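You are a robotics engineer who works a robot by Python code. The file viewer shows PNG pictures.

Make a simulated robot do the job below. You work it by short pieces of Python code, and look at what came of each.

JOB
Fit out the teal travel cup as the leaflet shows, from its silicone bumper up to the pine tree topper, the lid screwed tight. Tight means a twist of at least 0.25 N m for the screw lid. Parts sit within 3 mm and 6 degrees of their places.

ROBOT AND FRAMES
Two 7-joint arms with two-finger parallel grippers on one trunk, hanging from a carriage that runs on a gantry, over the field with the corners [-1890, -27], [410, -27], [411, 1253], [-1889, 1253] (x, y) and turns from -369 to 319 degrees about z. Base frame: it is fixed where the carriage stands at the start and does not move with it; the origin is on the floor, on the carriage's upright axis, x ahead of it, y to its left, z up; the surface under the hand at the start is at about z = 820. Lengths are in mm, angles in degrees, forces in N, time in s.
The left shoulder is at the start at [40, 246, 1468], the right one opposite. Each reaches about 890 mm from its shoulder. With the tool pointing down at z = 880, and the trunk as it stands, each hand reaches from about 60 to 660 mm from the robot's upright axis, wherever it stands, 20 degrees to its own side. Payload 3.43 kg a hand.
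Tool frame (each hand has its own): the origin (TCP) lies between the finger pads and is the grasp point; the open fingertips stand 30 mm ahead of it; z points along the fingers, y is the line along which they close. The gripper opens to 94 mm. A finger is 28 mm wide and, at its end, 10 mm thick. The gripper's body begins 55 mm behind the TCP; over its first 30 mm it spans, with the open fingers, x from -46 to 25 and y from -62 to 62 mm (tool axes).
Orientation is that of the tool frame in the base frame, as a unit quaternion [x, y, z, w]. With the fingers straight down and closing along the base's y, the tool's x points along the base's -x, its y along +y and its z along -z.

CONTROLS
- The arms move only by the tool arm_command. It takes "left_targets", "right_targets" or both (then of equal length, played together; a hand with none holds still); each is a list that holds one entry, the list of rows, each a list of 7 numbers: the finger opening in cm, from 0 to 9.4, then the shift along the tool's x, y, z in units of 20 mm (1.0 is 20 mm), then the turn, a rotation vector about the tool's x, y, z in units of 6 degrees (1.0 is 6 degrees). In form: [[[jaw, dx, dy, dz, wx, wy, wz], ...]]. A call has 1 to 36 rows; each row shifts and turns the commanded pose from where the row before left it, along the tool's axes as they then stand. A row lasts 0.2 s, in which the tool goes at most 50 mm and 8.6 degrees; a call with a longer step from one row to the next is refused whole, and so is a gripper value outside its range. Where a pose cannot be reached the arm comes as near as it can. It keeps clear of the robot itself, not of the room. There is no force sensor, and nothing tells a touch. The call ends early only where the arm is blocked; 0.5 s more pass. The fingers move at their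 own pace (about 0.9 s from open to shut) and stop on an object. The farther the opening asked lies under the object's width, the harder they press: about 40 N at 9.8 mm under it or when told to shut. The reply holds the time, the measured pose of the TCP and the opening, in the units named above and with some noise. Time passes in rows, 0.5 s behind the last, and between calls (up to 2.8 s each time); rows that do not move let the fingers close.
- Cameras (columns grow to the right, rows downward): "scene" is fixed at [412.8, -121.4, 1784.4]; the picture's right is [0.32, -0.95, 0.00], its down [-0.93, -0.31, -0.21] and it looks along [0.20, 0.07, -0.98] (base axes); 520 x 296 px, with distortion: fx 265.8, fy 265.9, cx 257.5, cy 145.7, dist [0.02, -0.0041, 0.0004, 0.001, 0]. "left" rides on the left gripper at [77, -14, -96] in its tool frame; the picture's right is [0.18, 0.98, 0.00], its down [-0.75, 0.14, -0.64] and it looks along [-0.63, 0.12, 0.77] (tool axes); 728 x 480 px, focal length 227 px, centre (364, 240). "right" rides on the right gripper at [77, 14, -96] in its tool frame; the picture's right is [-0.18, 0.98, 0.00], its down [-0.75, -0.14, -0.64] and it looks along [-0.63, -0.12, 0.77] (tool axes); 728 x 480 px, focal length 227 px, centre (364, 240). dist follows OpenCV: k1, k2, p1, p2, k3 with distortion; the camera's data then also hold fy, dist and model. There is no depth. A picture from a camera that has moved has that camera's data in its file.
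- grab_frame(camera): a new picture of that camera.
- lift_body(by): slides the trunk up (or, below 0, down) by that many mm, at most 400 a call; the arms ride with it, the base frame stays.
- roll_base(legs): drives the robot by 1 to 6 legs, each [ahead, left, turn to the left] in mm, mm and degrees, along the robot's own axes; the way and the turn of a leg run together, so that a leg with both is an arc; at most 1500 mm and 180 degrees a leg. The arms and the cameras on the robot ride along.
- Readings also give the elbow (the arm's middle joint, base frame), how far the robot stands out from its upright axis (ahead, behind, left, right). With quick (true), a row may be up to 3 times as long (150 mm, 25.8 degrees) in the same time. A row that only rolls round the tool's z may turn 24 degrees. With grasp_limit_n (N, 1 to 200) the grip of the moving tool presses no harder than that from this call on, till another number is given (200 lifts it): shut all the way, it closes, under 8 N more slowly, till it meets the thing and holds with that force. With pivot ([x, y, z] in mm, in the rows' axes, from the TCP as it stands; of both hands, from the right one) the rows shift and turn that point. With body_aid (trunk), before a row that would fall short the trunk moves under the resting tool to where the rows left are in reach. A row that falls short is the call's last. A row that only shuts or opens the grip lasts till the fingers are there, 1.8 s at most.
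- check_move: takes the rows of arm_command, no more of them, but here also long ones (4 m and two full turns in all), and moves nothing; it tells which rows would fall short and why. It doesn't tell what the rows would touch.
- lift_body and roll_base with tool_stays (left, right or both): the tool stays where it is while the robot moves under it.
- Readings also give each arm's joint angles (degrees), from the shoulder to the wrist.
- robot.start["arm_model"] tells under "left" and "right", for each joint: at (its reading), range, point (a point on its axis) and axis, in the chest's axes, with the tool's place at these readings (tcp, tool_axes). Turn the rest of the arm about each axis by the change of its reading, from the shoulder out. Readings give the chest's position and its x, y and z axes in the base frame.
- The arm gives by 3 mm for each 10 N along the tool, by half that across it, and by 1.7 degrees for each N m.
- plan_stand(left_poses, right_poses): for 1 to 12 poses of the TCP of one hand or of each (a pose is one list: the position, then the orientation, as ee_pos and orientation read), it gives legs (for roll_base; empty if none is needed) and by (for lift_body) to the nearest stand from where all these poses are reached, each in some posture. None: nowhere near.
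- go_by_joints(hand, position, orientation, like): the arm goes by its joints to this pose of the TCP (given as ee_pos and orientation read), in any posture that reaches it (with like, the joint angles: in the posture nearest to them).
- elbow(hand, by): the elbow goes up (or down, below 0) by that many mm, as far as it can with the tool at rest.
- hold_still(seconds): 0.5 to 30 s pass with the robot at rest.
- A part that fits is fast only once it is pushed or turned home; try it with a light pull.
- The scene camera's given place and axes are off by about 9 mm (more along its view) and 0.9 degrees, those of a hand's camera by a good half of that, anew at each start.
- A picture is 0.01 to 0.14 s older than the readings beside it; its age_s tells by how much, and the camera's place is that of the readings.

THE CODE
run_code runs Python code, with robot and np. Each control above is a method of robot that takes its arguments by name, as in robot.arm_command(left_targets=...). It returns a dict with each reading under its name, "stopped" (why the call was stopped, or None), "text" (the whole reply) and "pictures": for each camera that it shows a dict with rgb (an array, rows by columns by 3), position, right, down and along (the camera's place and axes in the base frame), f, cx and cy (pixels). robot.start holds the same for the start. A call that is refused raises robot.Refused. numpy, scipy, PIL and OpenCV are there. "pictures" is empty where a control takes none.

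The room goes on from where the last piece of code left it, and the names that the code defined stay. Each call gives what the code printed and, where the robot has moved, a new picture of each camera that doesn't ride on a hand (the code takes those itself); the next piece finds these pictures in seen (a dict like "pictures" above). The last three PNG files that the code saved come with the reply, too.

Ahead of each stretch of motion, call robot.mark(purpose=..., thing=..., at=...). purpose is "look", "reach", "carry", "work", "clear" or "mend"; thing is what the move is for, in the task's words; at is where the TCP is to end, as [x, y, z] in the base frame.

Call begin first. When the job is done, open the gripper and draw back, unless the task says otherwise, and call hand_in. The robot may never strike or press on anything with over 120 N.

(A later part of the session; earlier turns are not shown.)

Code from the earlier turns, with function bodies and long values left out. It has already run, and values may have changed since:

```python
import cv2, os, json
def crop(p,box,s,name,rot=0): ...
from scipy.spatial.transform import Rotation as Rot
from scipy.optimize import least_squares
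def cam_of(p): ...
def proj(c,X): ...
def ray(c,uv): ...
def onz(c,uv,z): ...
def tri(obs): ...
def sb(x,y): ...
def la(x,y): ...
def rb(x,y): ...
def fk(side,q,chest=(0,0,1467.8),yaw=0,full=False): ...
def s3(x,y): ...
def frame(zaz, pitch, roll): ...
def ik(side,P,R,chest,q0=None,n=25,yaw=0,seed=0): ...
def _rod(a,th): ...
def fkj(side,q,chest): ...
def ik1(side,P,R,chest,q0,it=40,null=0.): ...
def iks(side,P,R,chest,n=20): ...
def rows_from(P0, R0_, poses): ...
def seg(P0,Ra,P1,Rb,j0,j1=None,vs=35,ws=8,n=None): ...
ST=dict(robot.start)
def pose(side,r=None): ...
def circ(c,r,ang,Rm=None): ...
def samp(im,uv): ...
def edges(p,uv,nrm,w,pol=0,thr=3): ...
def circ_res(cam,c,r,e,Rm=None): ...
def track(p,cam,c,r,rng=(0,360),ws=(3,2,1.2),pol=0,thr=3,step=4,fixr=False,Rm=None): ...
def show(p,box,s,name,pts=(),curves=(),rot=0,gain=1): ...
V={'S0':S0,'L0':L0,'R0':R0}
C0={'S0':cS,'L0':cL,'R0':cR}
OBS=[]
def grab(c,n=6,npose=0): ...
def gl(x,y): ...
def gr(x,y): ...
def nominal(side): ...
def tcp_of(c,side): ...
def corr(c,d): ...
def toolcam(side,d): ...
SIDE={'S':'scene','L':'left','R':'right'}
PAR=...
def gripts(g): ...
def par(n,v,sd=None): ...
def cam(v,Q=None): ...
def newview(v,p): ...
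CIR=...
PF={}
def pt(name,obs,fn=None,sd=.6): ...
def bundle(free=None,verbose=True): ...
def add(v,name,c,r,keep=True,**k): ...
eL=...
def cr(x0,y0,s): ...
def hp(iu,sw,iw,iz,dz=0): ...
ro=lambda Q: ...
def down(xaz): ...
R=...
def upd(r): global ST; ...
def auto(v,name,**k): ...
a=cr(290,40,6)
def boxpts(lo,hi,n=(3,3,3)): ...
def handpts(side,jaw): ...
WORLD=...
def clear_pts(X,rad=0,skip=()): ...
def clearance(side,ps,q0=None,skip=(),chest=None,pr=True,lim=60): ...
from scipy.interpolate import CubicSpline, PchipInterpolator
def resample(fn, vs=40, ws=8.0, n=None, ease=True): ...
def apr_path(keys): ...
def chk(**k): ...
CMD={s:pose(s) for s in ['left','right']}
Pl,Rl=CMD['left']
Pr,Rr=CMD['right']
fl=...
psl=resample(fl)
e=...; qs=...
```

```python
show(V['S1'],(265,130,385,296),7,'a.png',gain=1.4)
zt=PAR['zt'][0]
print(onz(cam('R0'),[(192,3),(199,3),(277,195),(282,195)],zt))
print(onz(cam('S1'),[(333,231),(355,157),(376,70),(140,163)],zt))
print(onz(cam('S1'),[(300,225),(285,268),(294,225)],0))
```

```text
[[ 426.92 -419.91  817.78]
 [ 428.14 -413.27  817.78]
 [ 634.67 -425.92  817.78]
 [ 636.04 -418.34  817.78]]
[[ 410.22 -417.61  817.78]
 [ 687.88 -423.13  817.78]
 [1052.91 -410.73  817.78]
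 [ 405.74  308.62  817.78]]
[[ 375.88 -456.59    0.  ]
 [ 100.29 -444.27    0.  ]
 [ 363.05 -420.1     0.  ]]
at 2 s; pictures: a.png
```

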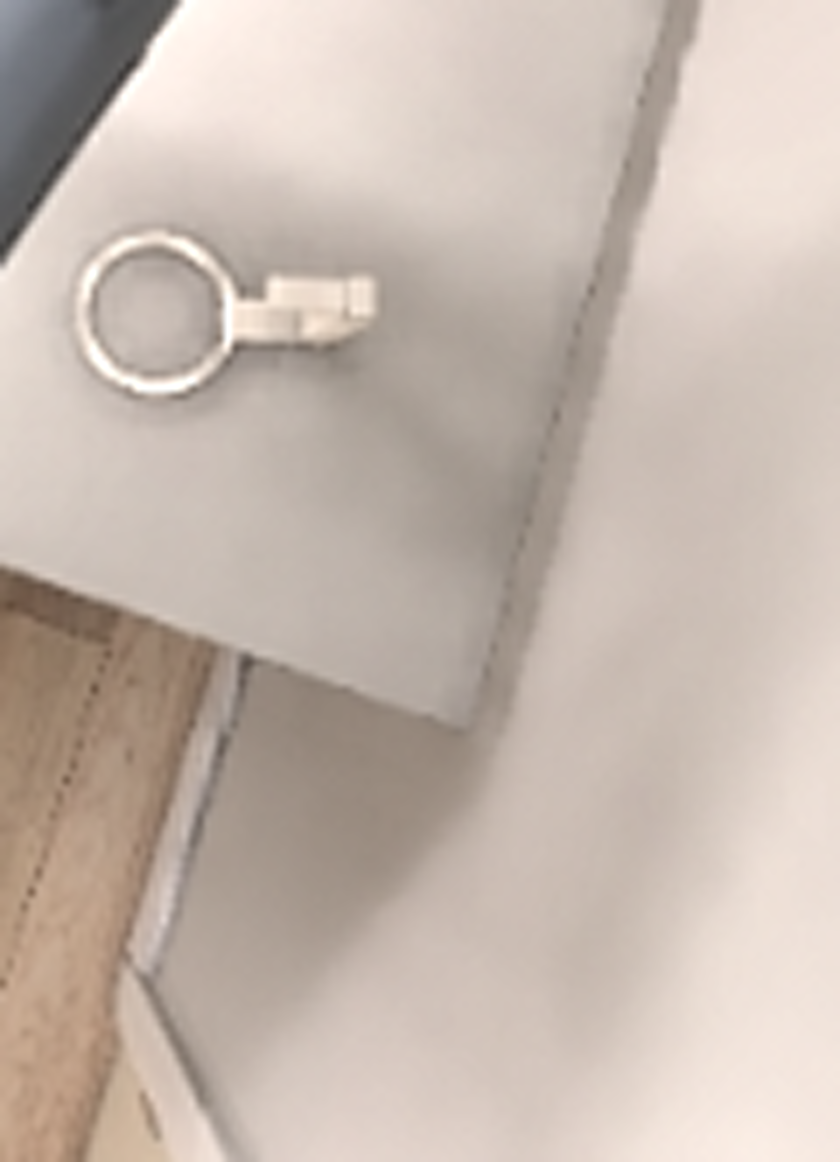

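```python
WORLD['cup']=(513,162,38,1020); WORLD['tumbler']=(621,368,44,1005)
def clear_pts(X,rad=0,skip=()):
    out={'wall':(X[:,1]+423-rad).min(),'table':np.linalg.norm(np.stack([np.maximum(405-X[:,0],0),np.maximum(X[:,2]-819,0)],1),axis=1).min()-rad,
         'board':np.linalg.norm(np.stack([np.maximum(((828+(X[:,2]-819)*.53)-X[:,0])*.88,0),np.maximum(X[:,2]-1090,0)],1),axis=1).min()-rad}
    for n,(x,y,r,z) in WORLD.items():
        if n in skip: continue
        dr=np.hypot(X[:,0]-x,X[:,1]-y)-r; dz=X[:,2]-z
        out[n]=(np.hypot(np.maximum(dr,0),np.maximum(dz,0))+np.minimum(np.maximum(dr,dz),0)).min()-rad
    return out
fl=apr_path([(0,*Pl,-.13,90,-180,94),(.25,725,385,1110,-3,65,-170,94),(.5,630,340,1115,-20,42,-110,94),(.75,520,290,1090,-45,24,-45,94),(1,463,249,1010,-60,15,0,94)])
fr=apr_path([(0,*Pr,-.13,90,-180,94),(.25,685,-125,1035,2,65,-170,90),(.5,610,-190,1030,6,42,-110,80),(.75,520,-262,1005,12,22,-45,65),(1,505,-298,930,16,10,0,54)])
psl=resample(fl,ws=8.3); psr=resample(fr,ws=8.3,n=len(psl)); print(len(psl))
clearance('left',psl); clearance('right',psr)
def go(L=None,R=None,dry=False,**k):
    a={}
    if L: a['left_targets']=[rows_from(*CMD['left'],L)]
    if R: a['right_targets']=[rows_from(*CMD['right'],R)]
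    c=robot.check_move(**a)
    if dry or 'every row is in reach' not in c['text']:
        print('CHECK:',c['text'][:700]); return None
    r=upd(robot.arm_command(**a,**k))
    if L: CMD['left']=(np.array(L[-1][0],float),L[-1][1])
    if R: CMD['right']=(np.array(R[-1][0],float),R[-1][1])
    for s in ['left','right']:
        P,Rm=pose(s); print(s,'err pos',P-CMD[s][0],'rot(base)',np.degrees(Rot.from_matrix(Rm@CMD[s][1].T).as_rotvec()))
    return r
go(psl,psr,dry=True)
k=16
print(psl[k-1][0],psr[k-1][0])
```

```text
31
left hand-cup 42@29; hand-tumbler 42@18
right arm-wall -7@30; hand-stub 12@30; wrist-wall 21@30; hand-bar 27@30; hand-wall 33@29
CHECK: every row is in reach
[ 605.53  329.15 1113.34] [ 588.78 -206.32 1027.19]
at 2 s; pictures: scene
```

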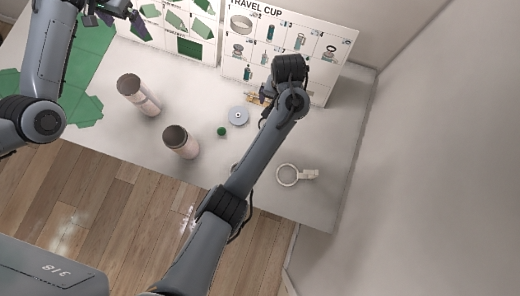

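```python
robot.mark(purpose='reach',thing='teal travel cup (left), handle ring (right)',at=[463,249,1010])
go(psl[:k],psr[:k])
newview('L2',grab('left',6)); newview('R2',grab('right',6)); newview('S2',grab('scene',6))
show(V['L2'],(0,0,728,480),2,'a.png'); show(V['R2'],(0,0,728,480),2,'b.png'); show(V['S2'],(0,0,520,296),3,'c.png')
```

```text
t 6.0 stopped None
left [605.2, 329.0, 1112.2] [0.732, 0.519, 0.219, 0.384] w 93.9 q [0.4, 42.5, -28.1, 125.4, -21.0, -47.0, -33.0] elb [211.7, 642.7, 1209.6]
right [589.1, -207.4, 1029.3] [0.559, 0.7, 0.319, 0.309] w 81.1 q [-5.1, -10.4, 46.7, 108.2, -58.6, -44.1, 90.0] elb [171.8, -31.4, 1129.4]
chest [139.9, 177.6, 1468.0] [139.0, 175.4, -0.2]
{"left joints allow a turn about the tool's z of": [160.0, -180.0], "right joints allow a turn about the tool's z of": [20.0, -320.0]}
left err pos [-0.33 -0.15 -1.14] rot(base) [-0.02  0.05  0.17]
right err pos [ 0.32 -1.08  2.11] rot(base) [0.05 0.06 0.05]
at 6 s; pictures: scene, a.png, b.png, c.png
```

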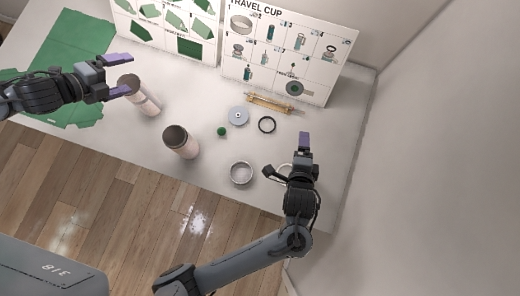

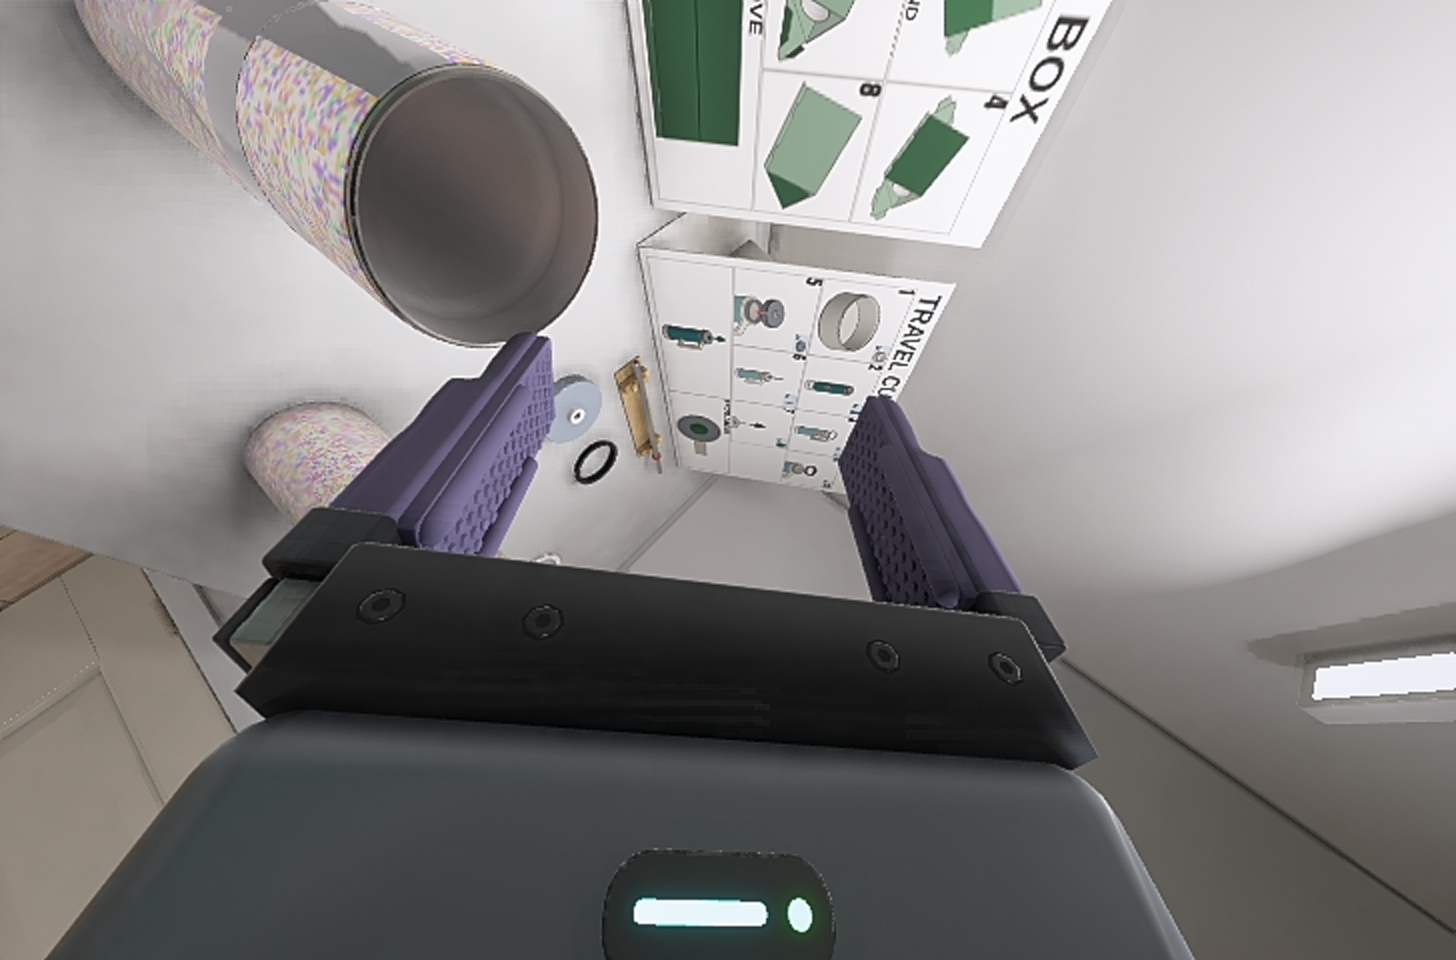

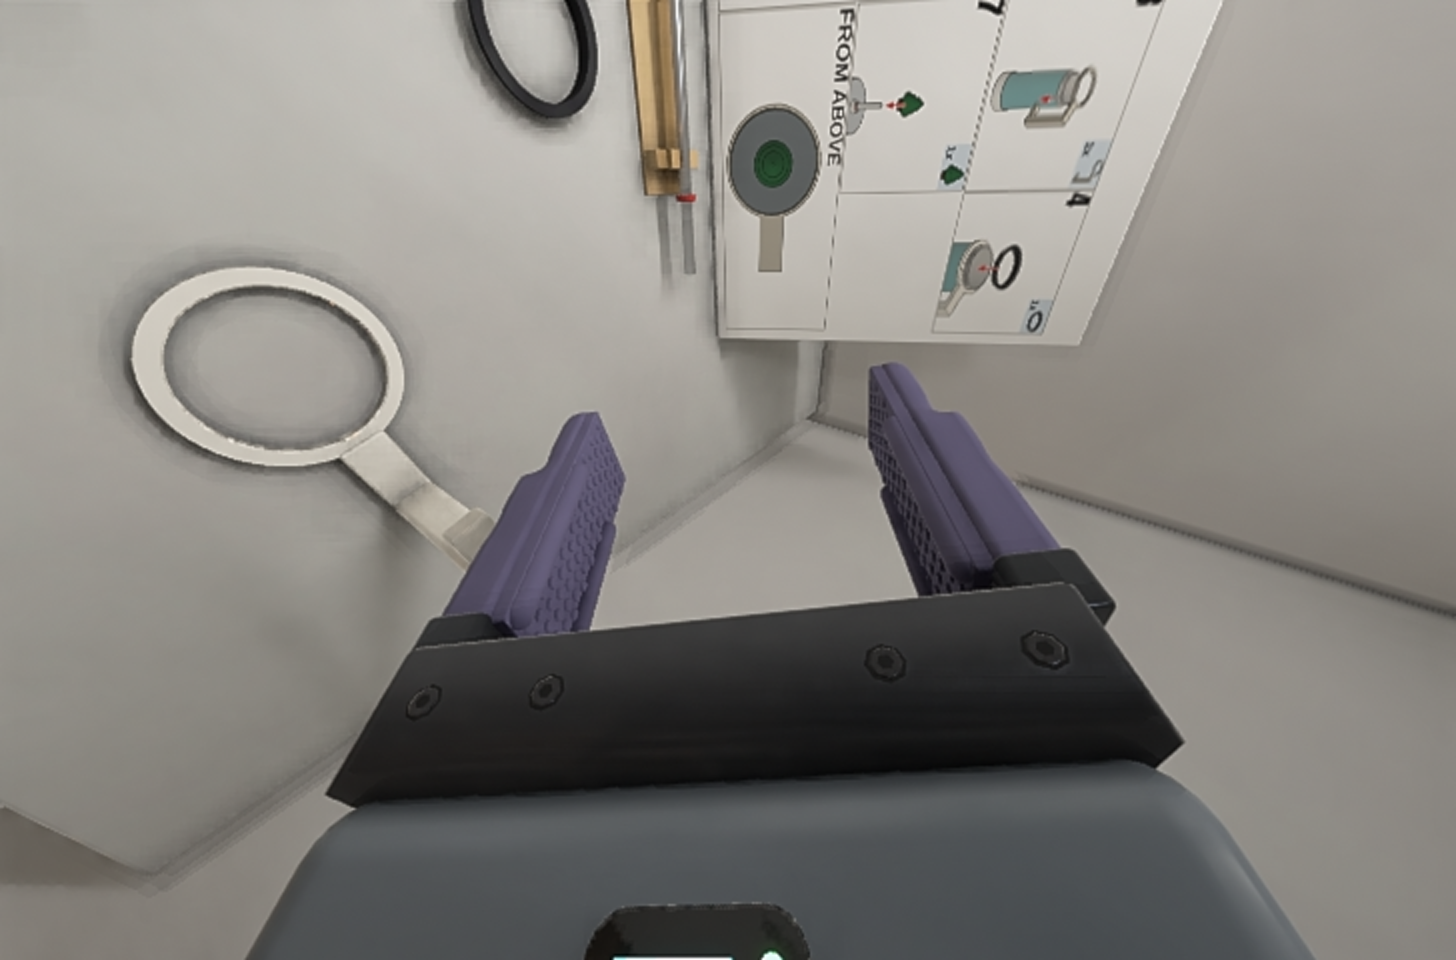

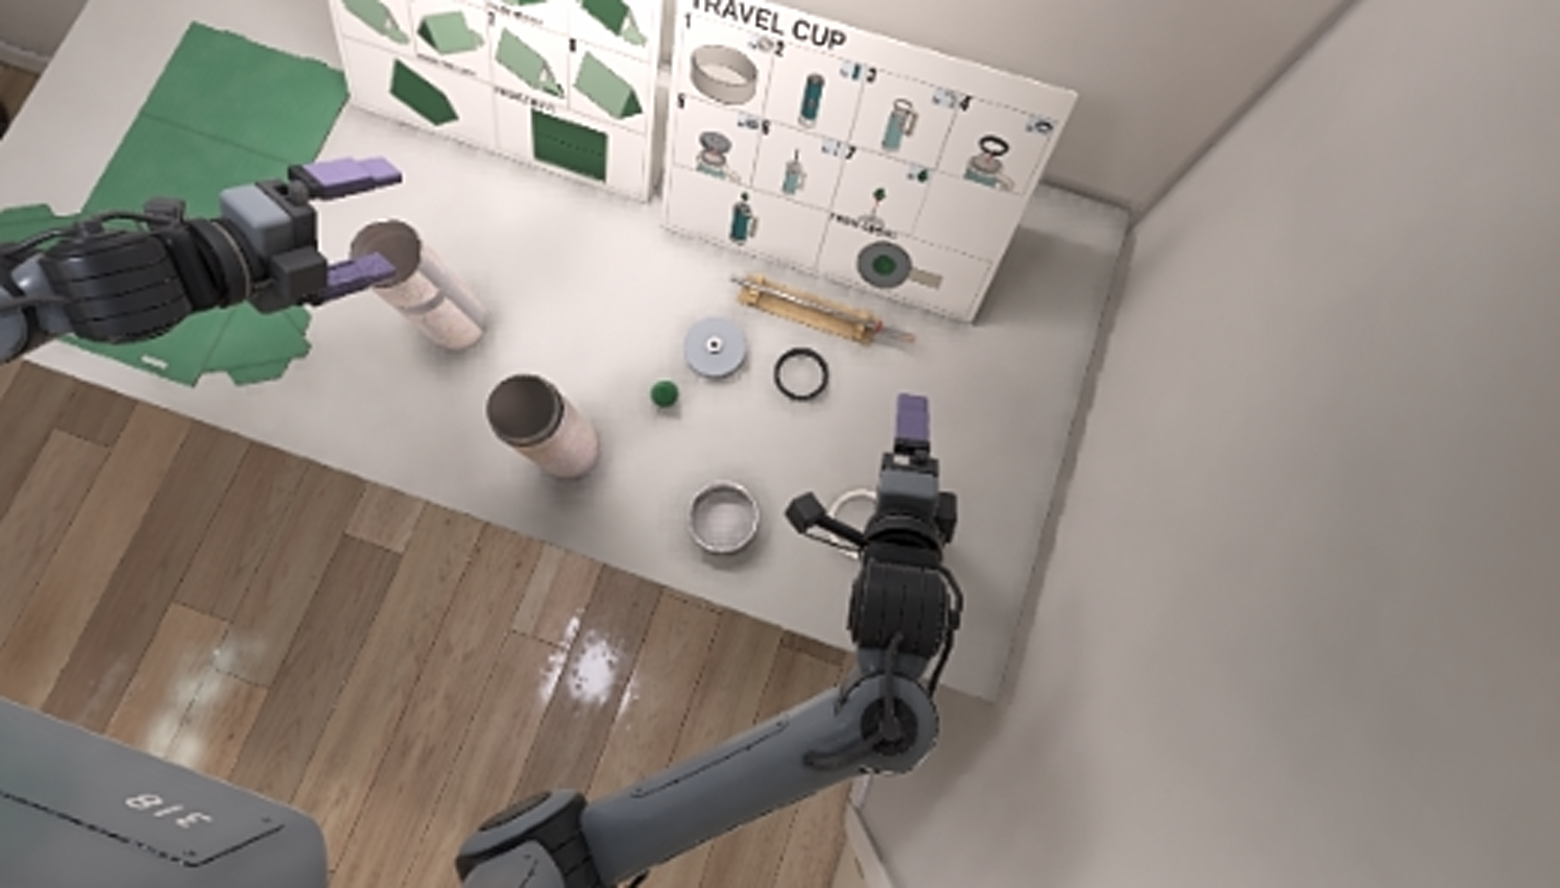

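```python
auto('R2','ring_o',pol=-1,rng=(-40,260)); auto('R2','ring_i',pol=1); auto('R2','seal_o',pol=1,rng=(-100,0)); auto('L2','seal_o',pol=1,rng=(-130,0),step=8); auto('S2','bump_o',pol=-1,ws=(1.5,1))
for v,n in [('R2','strawR'),('L2','strawR'),('L2','strawL'),('L2','hole')]: print(v,n,proj(cam(v),PF[n](PAR)))
show(V['R2'],(50,0,400,300),4,'a.png',[e for v,n,e in OBS if v=='R2'])
show(V['L2'],(265,165,385,255),12,'b.png',[e for v,n,e in OBS if v=='L2'])
Pr,Rr=CMD['right']
def hframe(pitch=10):
    h=PAR['hd']; th=np.radians(h[0]); u=np.array([np.cos(th),np.sin(th),0]); az=h[0]+90
    return np.r_[PAR['ring'],PAR['zt']]+u*(h[2]+h[3])/2, frame(az,pitch,0), az
bar,Rh,azh=hframe(); print(bar,azh)
G=bar+[0,0,50]-Rh[:,2]*12
ps=psr[k:]+seg(psr[-1][0],Rh,G-Rh[:,2]*40,Rh,54)+seg(G-Rh[:,2]*40,Rh,G,Rh,54)
qs=clearance('right',ps,skip=('bar','stub'))
for q,e,el in qs[::2]+qs[-1:]: print(np.round(q),round(e,1),np.round(el))
chk(right_targets=[rows_from(Pr,Rr,ps)]);
```

```text
R2 ring_o [ 543.87 -206.14  823.34] 41.72 0.17 75 75
R2 ring_i [ 543.96 -205.71  823.34] 34.73 0.23 88 90
R2 seal_o [695.83 -74.94 826.81] 35.72 0.18 25 25
L2 seal_o [695.7  -75.04 826.81] 33.62 0.15 17 17
S2 bump_o [494.78 -46.08 847.93] 42.44 0.15 70 90
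R2 strawR [[344.07 136.65]]
L2 strawR [[329.95 236.25]]
L2 strawL [[317.44 180.52]]
L2 hole [[288.27 207.39]]
[ 565.46 -282.24  817.78] 15.93129619077017
right arm-wall -14@16; hand-table 15@18; wrist-wall 21@14; wrist-table 22@18; hand-ring 25@18; hand-wall 33@13; arm-table 34@18
[ -8.  -8.  46. 108. -59. -38.  98.] 0.0 [ 154.  -43. 1130.]
[-13.  -4.  47. 107. -59. -28. 113.] 0.0 [ 125.  -66. 1132.]
[-16.  -2.  48. 104. -60. -18. 125.] 0.0 [ 104.  -82. 1137.]
[-18.   0.  49. 100. -61. -10. 136.] 0.0 [  95.  -95. 1140.]
[-17.   2.  51.  94. -63.  -4. 146.] 0.0 [  97. -106. 1140.]
[-16.   4.  52.  85. -66.   2. 153.] 0.0 [ 107. -119. 1140.]
[-13.   8.  53.  73. -69.   8. 158.] 0.0 [ 124. -139. 1140.]
[-10.  12.  53.  60. -73.  13. 160.] 0.0 [ 144. -162. 1143.]
[ -2.  21.  43.  32. -72.  23. 146.] 0.0 [ 194. -212. 1160.]
[  5.  24.  35.  23. -68.  28. 145.] 0.0 [ 233. -222. 1169.]
[  5.  24.  35.  23. -68.  28. 145.] 0.0 [ 233. -222. 1169.]
CHECK: every row is in reach
at 6 s; pictures: scene, a.png, b.png
```

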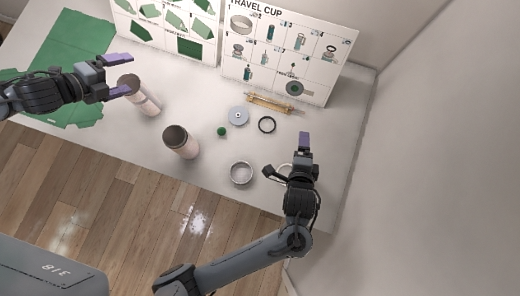

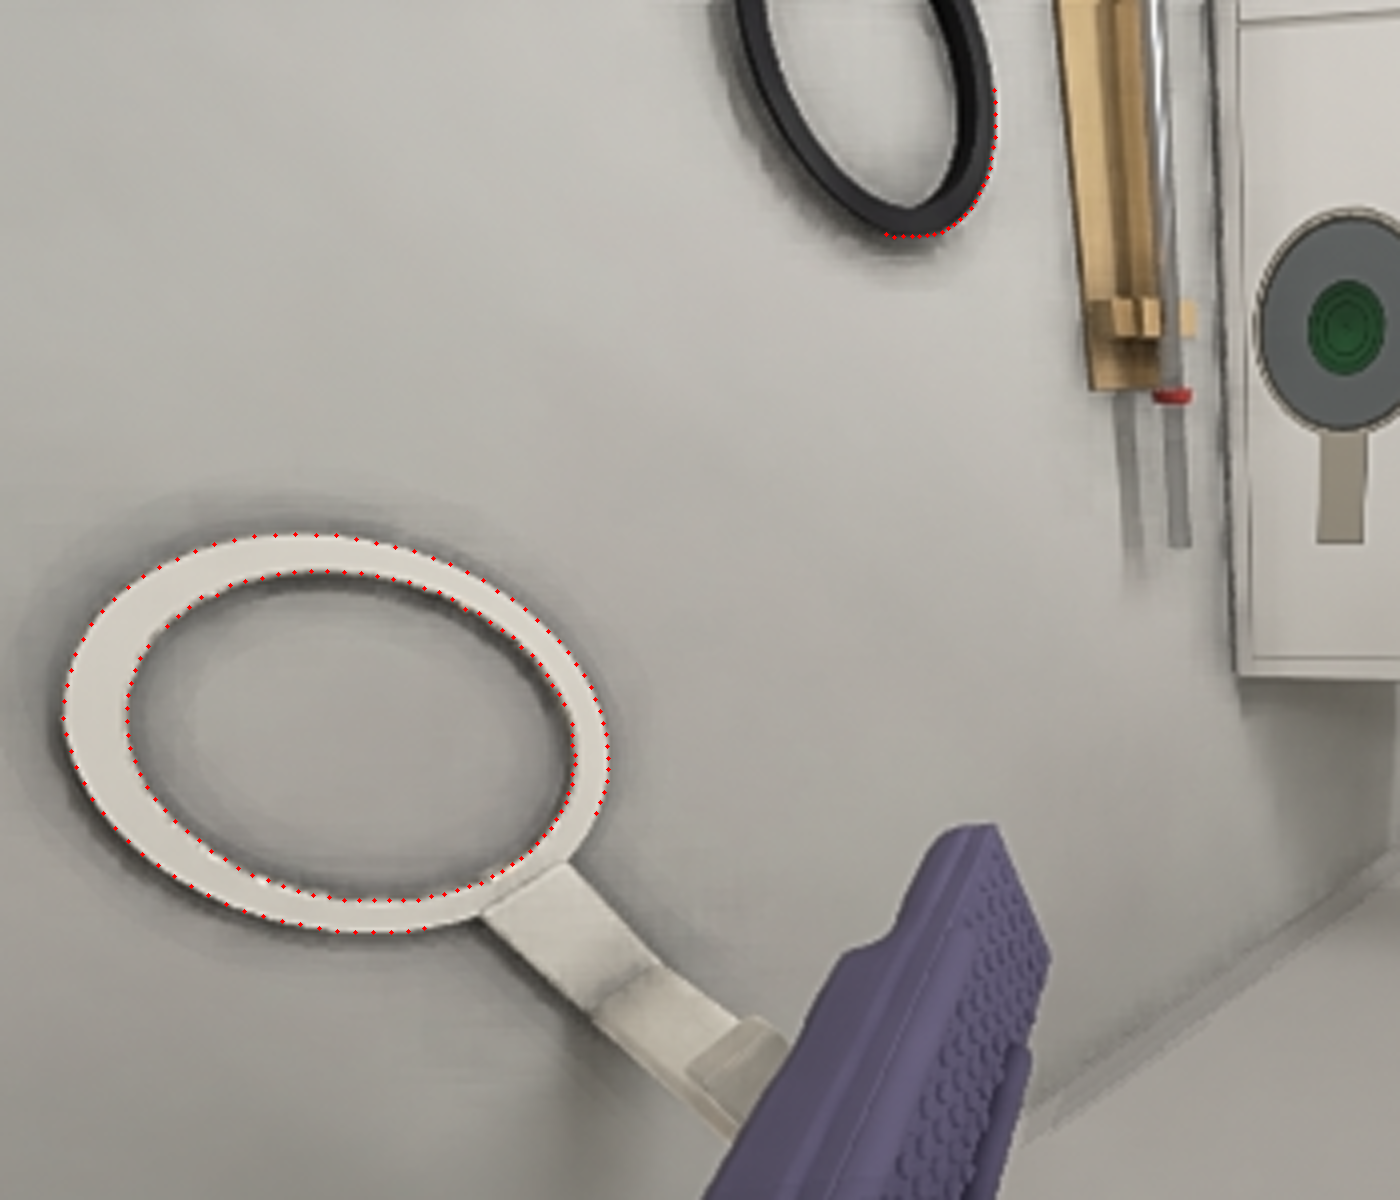

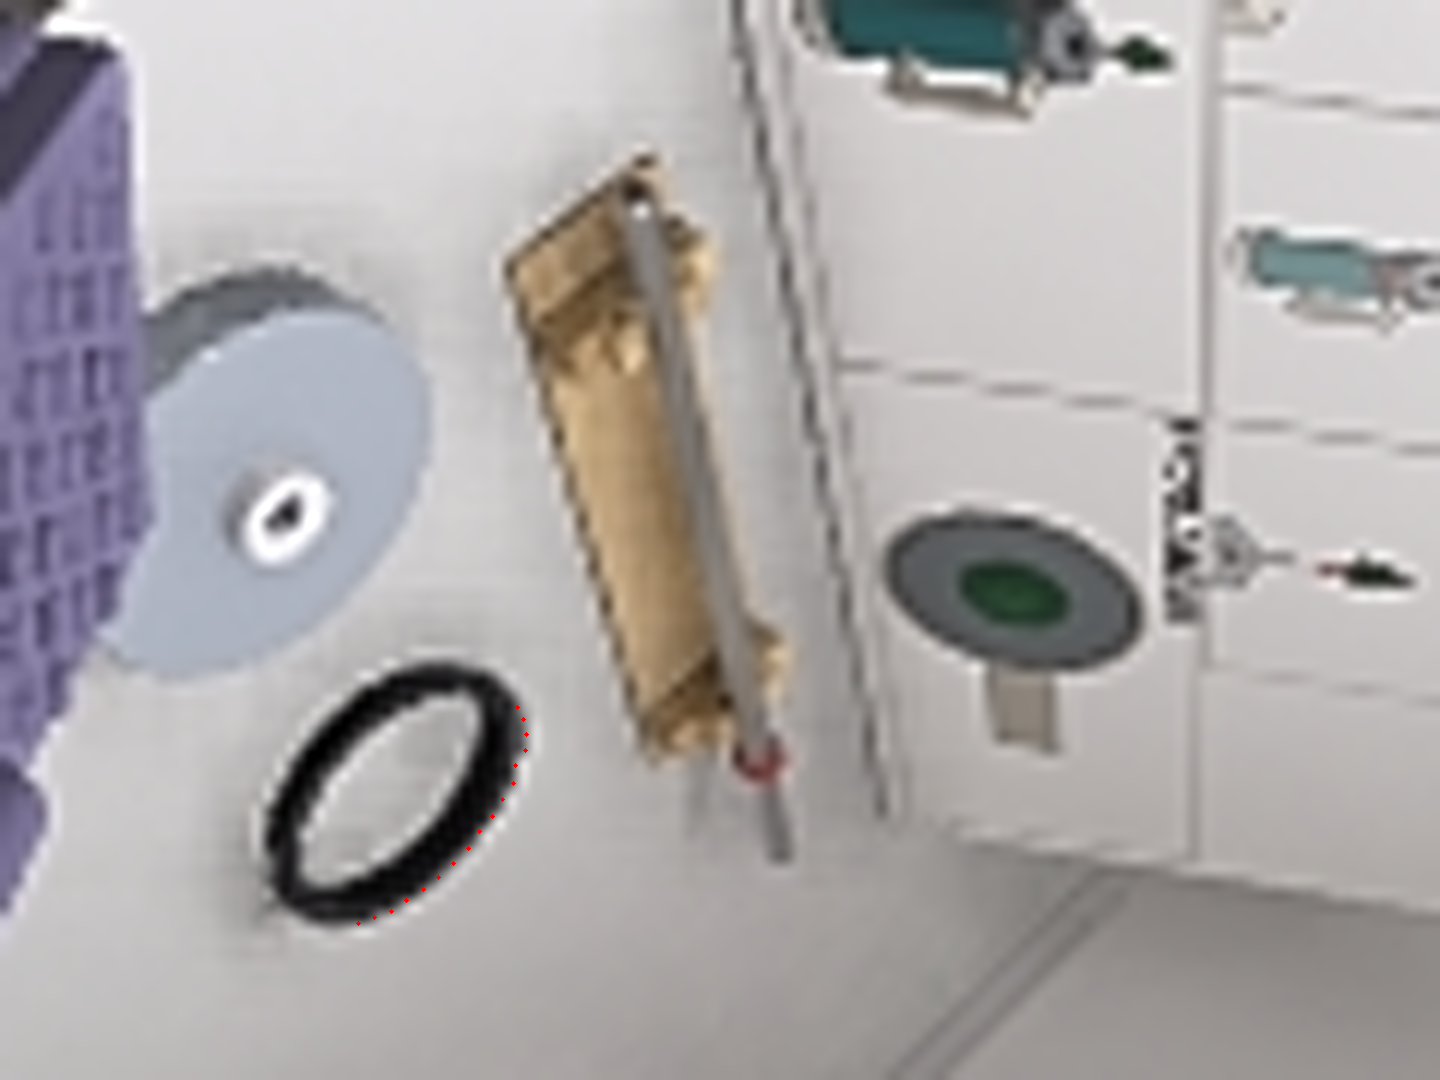

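```python
a=cr(265,165,12); b=cr(50,0,4)
pt('hole',[('L2',a(285,515))],sd=.4); pt('strawL',[('L2',a(634,188))]); pt('strawR',[('L2',a(781,860)),('R2',b(1180,547))])
pt('collar',[('L2',a(760,760)),('R2',b(1172,396)),('R1',cr(290,40,6)(313,935))])
OBS[:]=[o for o in OBS if not(o[1]=='bump_o' and o[0]=='S2')]
bundle(verbose=False); print({k:PAR[k] for k in ['scene','left','right','zt','ring','bump','lid','seal','hd','p_collar']})
bar,_,_=hframe(); Rh=frame(10,10,0); G=bar+[0,0,50]-Rh[:,2]*12; pre=G-Rh[:,2]*48; print(G,pre)
Pr,Rr=CMD['right']
def apr_of(R,near=(0,0,0)):
    z=R[:,2]; az=np.degrees(np.arctan2(z[1],z[0])); p=np.degrees(-np.arcsin(z[2])); M=frame(az,p,0).T@R
    ro=np.degrees(np.arctan2(M[1,0],M[0,0])); w=lambda v,n:v+360*np.round((n-v)/360)
    return w(az,near[0]),p,w(ro,near[2])
a0=apr_of(Rr,(0,0,-100)); print(a0)
fr=apr_path([(0,*Pr,*a0,81),(.4,520,-255,1005,7,24,-50,66),(.75,498,-287,930,9,12,-10,54),(1,*pre,10,10,0,54)])
L=psl[k:]; R=resample(fr,n=len(L),ease=False); print(len(L),np.abs(np.array(rows_from(Pr,Rr,R))).max(0))
qs=clearance('right',R); print(np.round(qs[-1][0]))
robot.mark(purpose='reach',thing='teal travel cup (left), handle ring (right)',at=[463,249,1010])
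if go(L,R):
    newview('L3',grab('left',6)); newview('R3',grab('right',6)); newview('S3',grab('scene',6))
    show(V['L3'],(0,0,728,480),2,'a.png'); show(V['R3'],(0,0,728,480),2,'b.png'); show(V['S3'],(0,0,520,296),3,'c.png')
```

```text
Traceback (most recent call last):
  File "code22", line 6, in <module>
    bundle(verbose=False); print({k:PAR[k] for k in ['scene','left','right','zt','ring','bump','lid','seal','hd','p_collar']})
    ~~~~~~^^^^^^^^^^^^^^^
  File "code10", line 76, in bundle
    s=least_squares(res,np.concatenate([PAR[k] for k in keys]),loss='soft_l1',x_scale='jac',max_nfev=25)
  File "code10", line 73, in res
    for v,n,u,sd in PTS: out.append((v+' '+n,proj(cs[v],PF[n](Q))[0]-u,1/sd))
                                                        ~~~~~^^^
  File "code10", line 49, in <lambda>
    par('p_'+name,tri([(cam(v),np.array(u)) for v,u in obs])[0]); fn=lambda Q,n='p_'+name:Q[n]
                                                                                          ~^^^
KeyError: 'p_collar'
at 6 s; pictures: none, as the robot has not moved
```

```python
par('p_collar',[781,-140,838])
bundle(verbose=False); print({k:PAR[k] for k in ['scene','left','right','zt','ring','bump','lid','seal','hd','p_collar']})
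bar,_,_=hframe(); Rh=frame(10,10,0); G=bar+[0,0,50]-Rh[:,2]*12; pre=G-Rh[:,2]*48; print(G,pre)
Pr,Rr=CMD['right']
def apr_of(R,near=(0,0,0)):
    z=R[:,2]; az=np.degrees(np.arctan2(z[1],z[0])); p=np.degrees(-np.arcsin(z[2])); M=frame(az,p,0).T@R
    ro=np.degrees(np.arctan2(M[1,0],M[0,0])); w=lambda v,n:v+360*np.round((n-v)/360)
    return w(az,near[0]),p,w(ro,near[2])
a0=apr_of(Rr,(0,0,-100)); print(a0)
fr=apr_path([(0,*Pr,*a0,81),(.4,520,-255,1005,7,24,-50,66),(.75,498,-287,930,9,12,-10,54),(1,*pre,10,10,0,54)])
L=psl[16:]; R=resample(fr,n=len(L),ease=False); print(len(L),np.abs(np.array(rows_from(Pr,Rr,R))).max(0))
qs=clearance('right',R); print(np.round(qs[-1][0]))
go(L,R,dry=True)
```

```text
{'scene': array([ 0.67,  5.11,  1.34,  0.01,  0.77, -0.98]), 'left': array([ 4.07,  0.09,  3.87, -0.73,  0.72, -0.25]), 'right': array([-1.47, -3.54,  3.44,  0.4 , -0.21, -0.43]), 'zt': array([818.23]), 'ring': array([ 543.14, -205.24]), 'bump': array([493.29, -46.  ]), 'lid': array([692.16,  37.11]), 'seal': array([695.64, -76.38]), 'hd': array([-74.08,  37.84,  74.57,  85.76,   9.66,   8.04, 114.  ]), 'p_collar': array([ 781.42, -148.46,  838.86])}
[ 553.49 -284.38  870.31] [ 506.94 -292.59  878.65]
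(np.float64(7.209493071766272), np.float64(37.207077752092616), np.float64(-95.54784508697303))
15 [7.88 1.5  0.46 0.66 0.31 0.33 1.09]
right hand-stub 5@14; arm-wall 19@14; hand-table 24@14; hand-bar 25@14; hand-ring 34@14; wrist-table 36@14; wrist-wall 46@14; hand-wall 52@14
[ -6.  12.  53.  45. -69.  17. 149.]
CHECK: every row is in reach
at 6 s; pictures: scene
```

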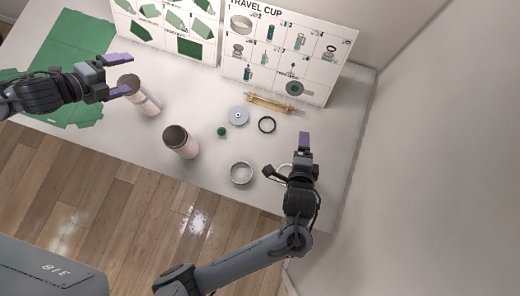

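```python
def snap(i,sides='LRS',n=6,s=2):
    for ch,nm in zip(sides,'abc'):
        newview(f'{ch}{i}',grab(SIDE[ch],n))
        if ch=='S': show(V[f'S{i}'],(130,60,390,250),5.5,nm+'.png')
        else: show(V[f'{ch}{i}'],(0,0,728,480),s,nm+'.png')
robot.mark(purpose='reach',thing='teal travel cup (left), handle ring (right)',at=[463,249,1010])
if go(L,R): snap(3)
```

```text
t 9.6 stopped None
left [463.6, 248.2, 1010.7] [0.686, -0.396, 0.529, 0.304] w 93.9 q [-4.2, 49.8, -54.7, 110.3, 0.0, 9.5, -156.9] elb [181.5, 662.6, 1230.4]
right [510.2, -291.0, 876.5] [0.763, 0.066, 0.641, -0.057] w 53.9 q [-3.4, 11.8, 56.8, 41.9, -71.6, 13.1, 146.0] elb [178.9, -162.3, 1139.8]
chest [139.9, 177.7, 1467.8] [139.0, 175.5, -0.2]
{"left joints allow a turn about the tool's z of": [20.0, -360.0], "right joints allow a turn about the tool's z of": [40.0, -360.0]}
left err pos [ 0.6 -0.8  0.7] rot(base) [-0.13 -0.2   0.09]
right err pos [ 3.26  1.59 -2.15] rot(base) [ 0.15 -0.05  0.  ]
at 10 s; pictures: scene, a.png, b.png, c.png
```

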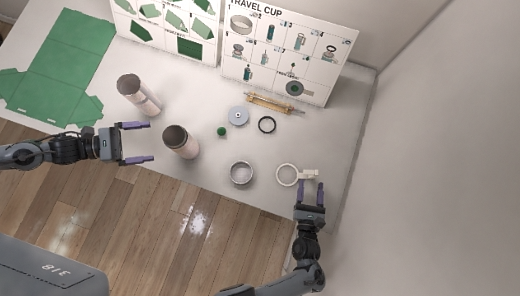

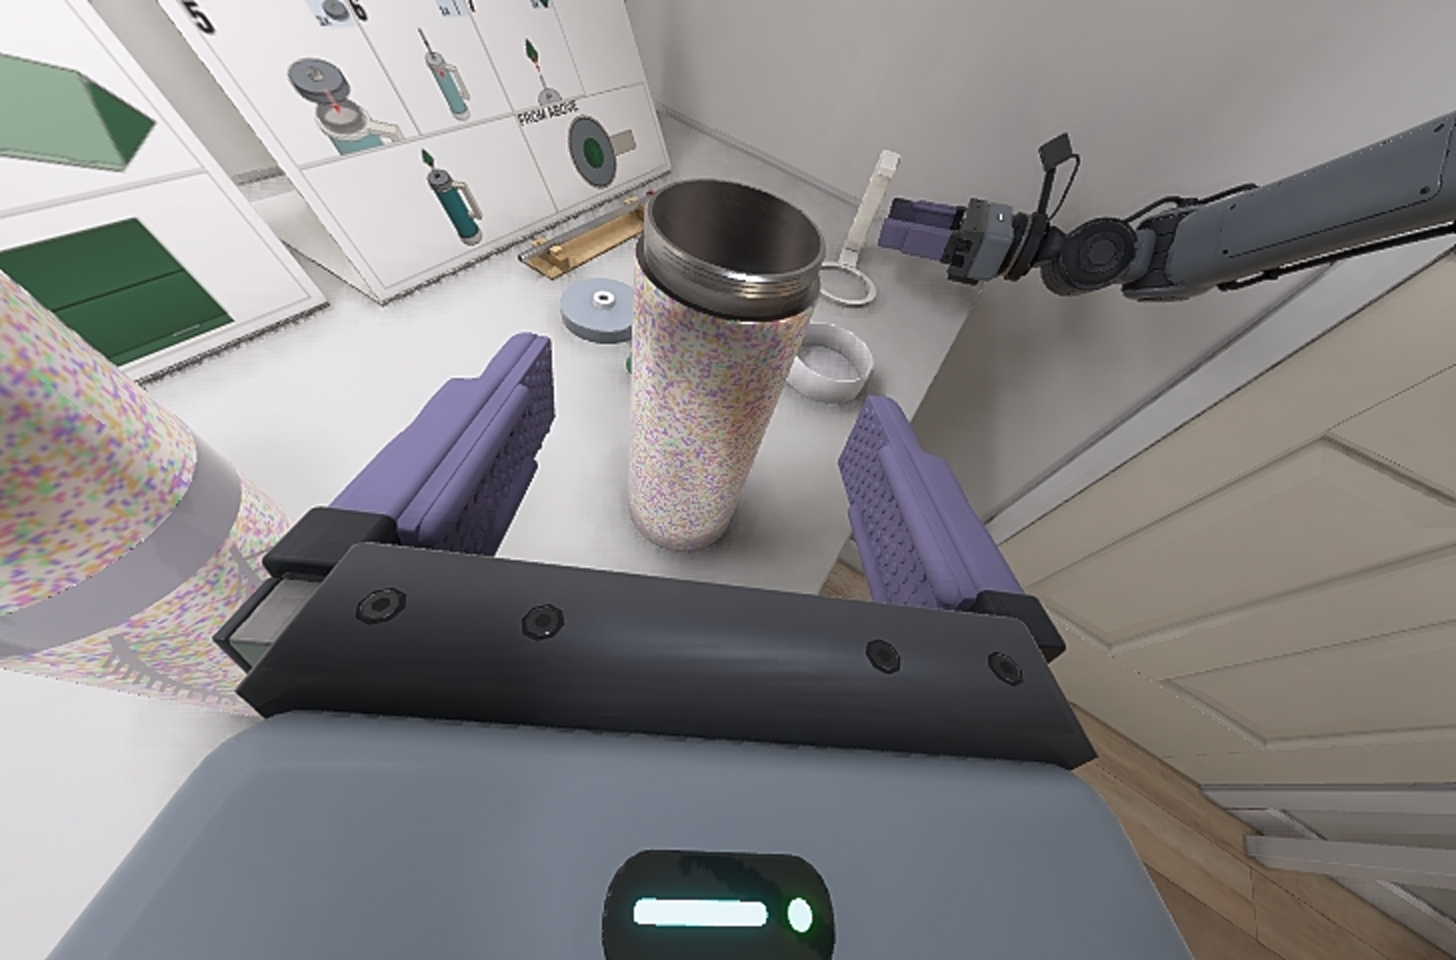

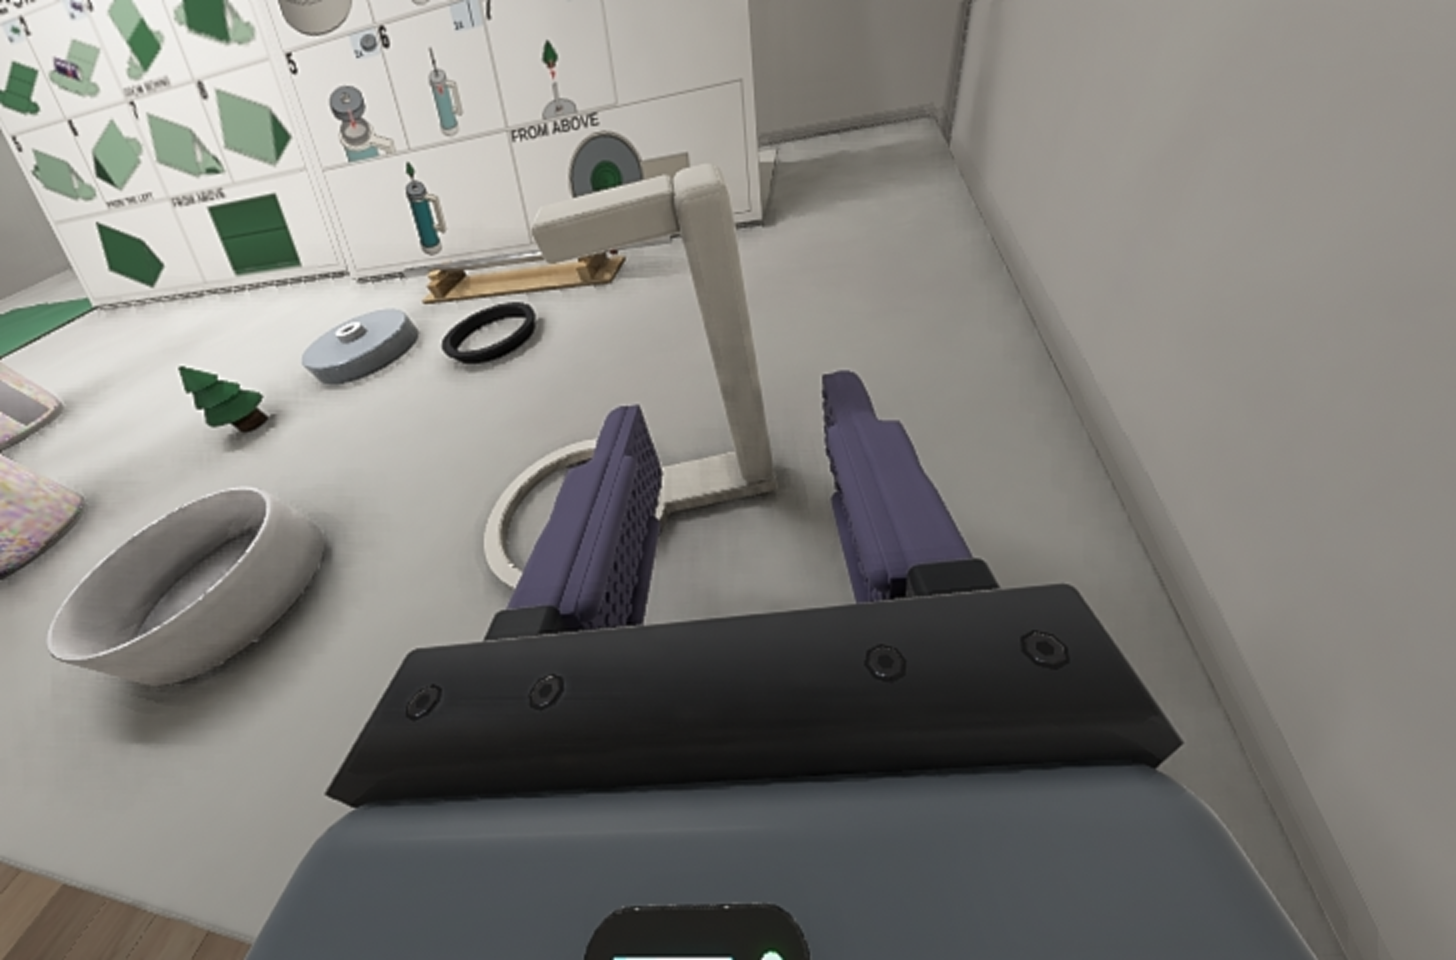

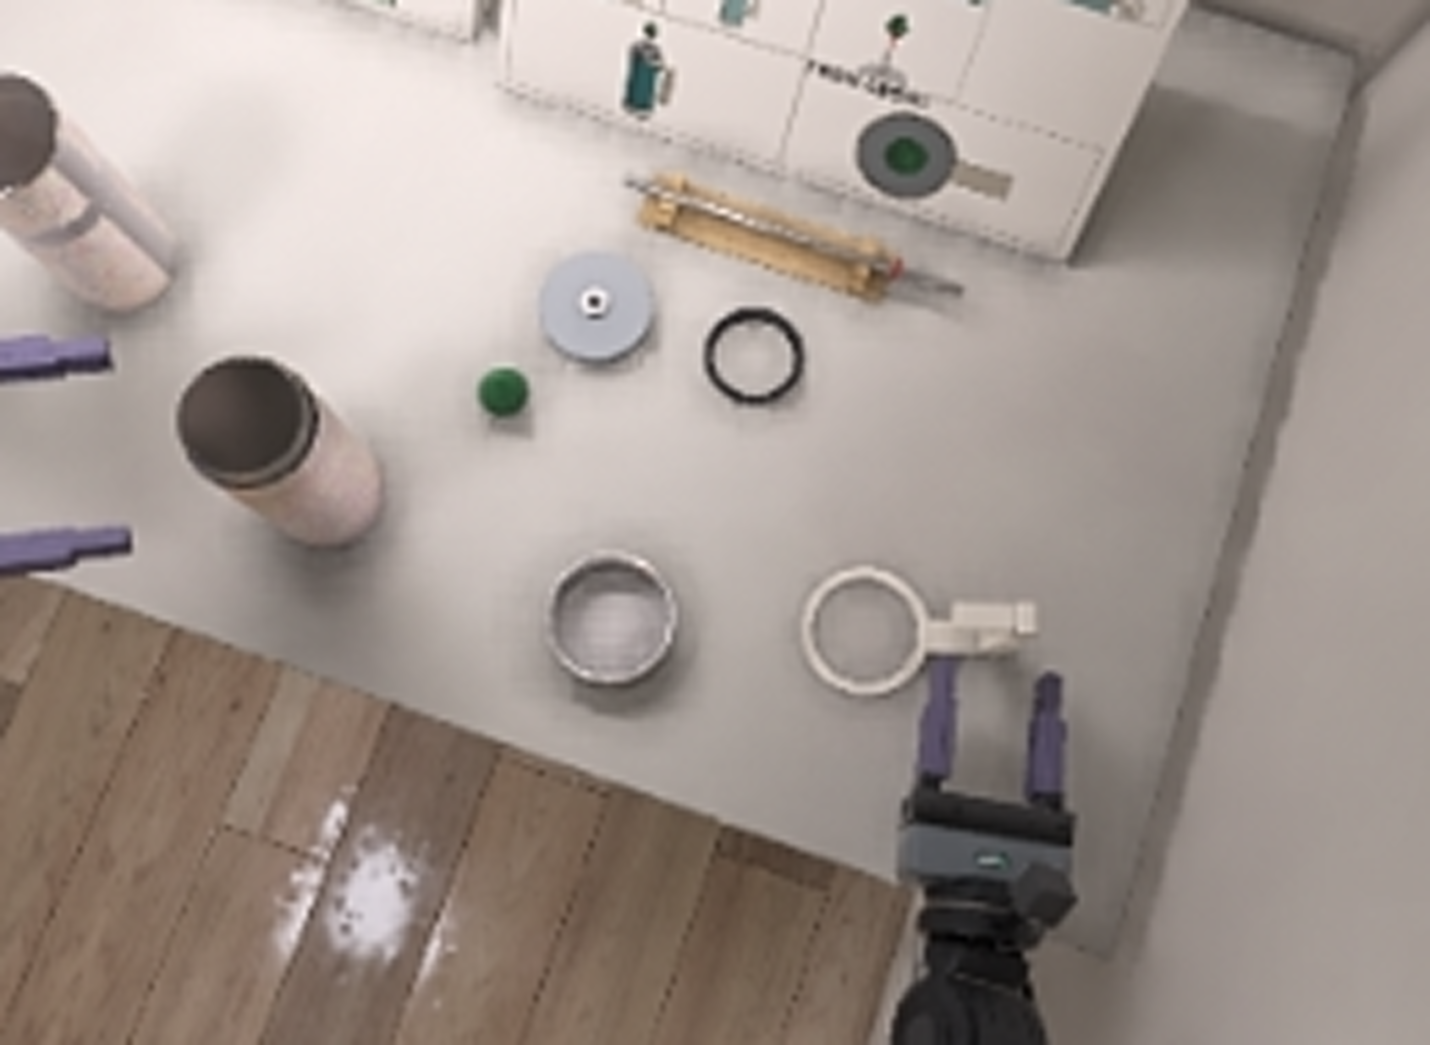

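```python
for s,v in [('left','L3'),('right','R3')]:
    P,Rm=tcp_of(C0[v],s); Pf,Rf,_,_=fkj(s,ST[s+'_joint angles'],(0,0,0)); Rz=Rot.from_euler('z',-.13,degrees=True).as_matrix()
    print(s,'cam',P,'ee',ST[s+'_ee_pos'],'fk',Rz@Pf+ST['chest position'],'cmd',CMD[s][0],np.degrees(Rot.from_matrix(Rm@CMD[s][1].T).as_rotvec()))
show(V['L3'],(300,75,450,285),6,'a.png',curves=[proj(cam('L3'),circ((513,162,z),r,range(0,361,5))) for z,r in [(818,37),(1005,37),(1020,34)]])
show(V['R3'],(0,140,280,360),5,'b.png',curves=[proj(cam('R3'),circ(*CIR[n](PAR),range(0,361,5))) for n in ['bump_o','lid_o','seal_o','ring_o']])
show(V['L3'],(310,82,420,170),12,'c.png',gain=1.5)
```

```text
left cam [ 464.06  249.37 1008.73] ee [463.6, 248.2, 1010.7] fk [ 462.72  248.99 1009.82] cmd [ 463.  249. 1010.] [-0.08 -0.12 -0.11]
right cam [ 510.13 -292.33  875.91] ee [510.2, -291.0, 876.5] fk [ 509.3  -291.85  877.23] cmd [ 506.94 -292.59  878.65] [ 0.11 -0.04  0.08]
at 10 s; pictures: a.png, b.png, c.png
```

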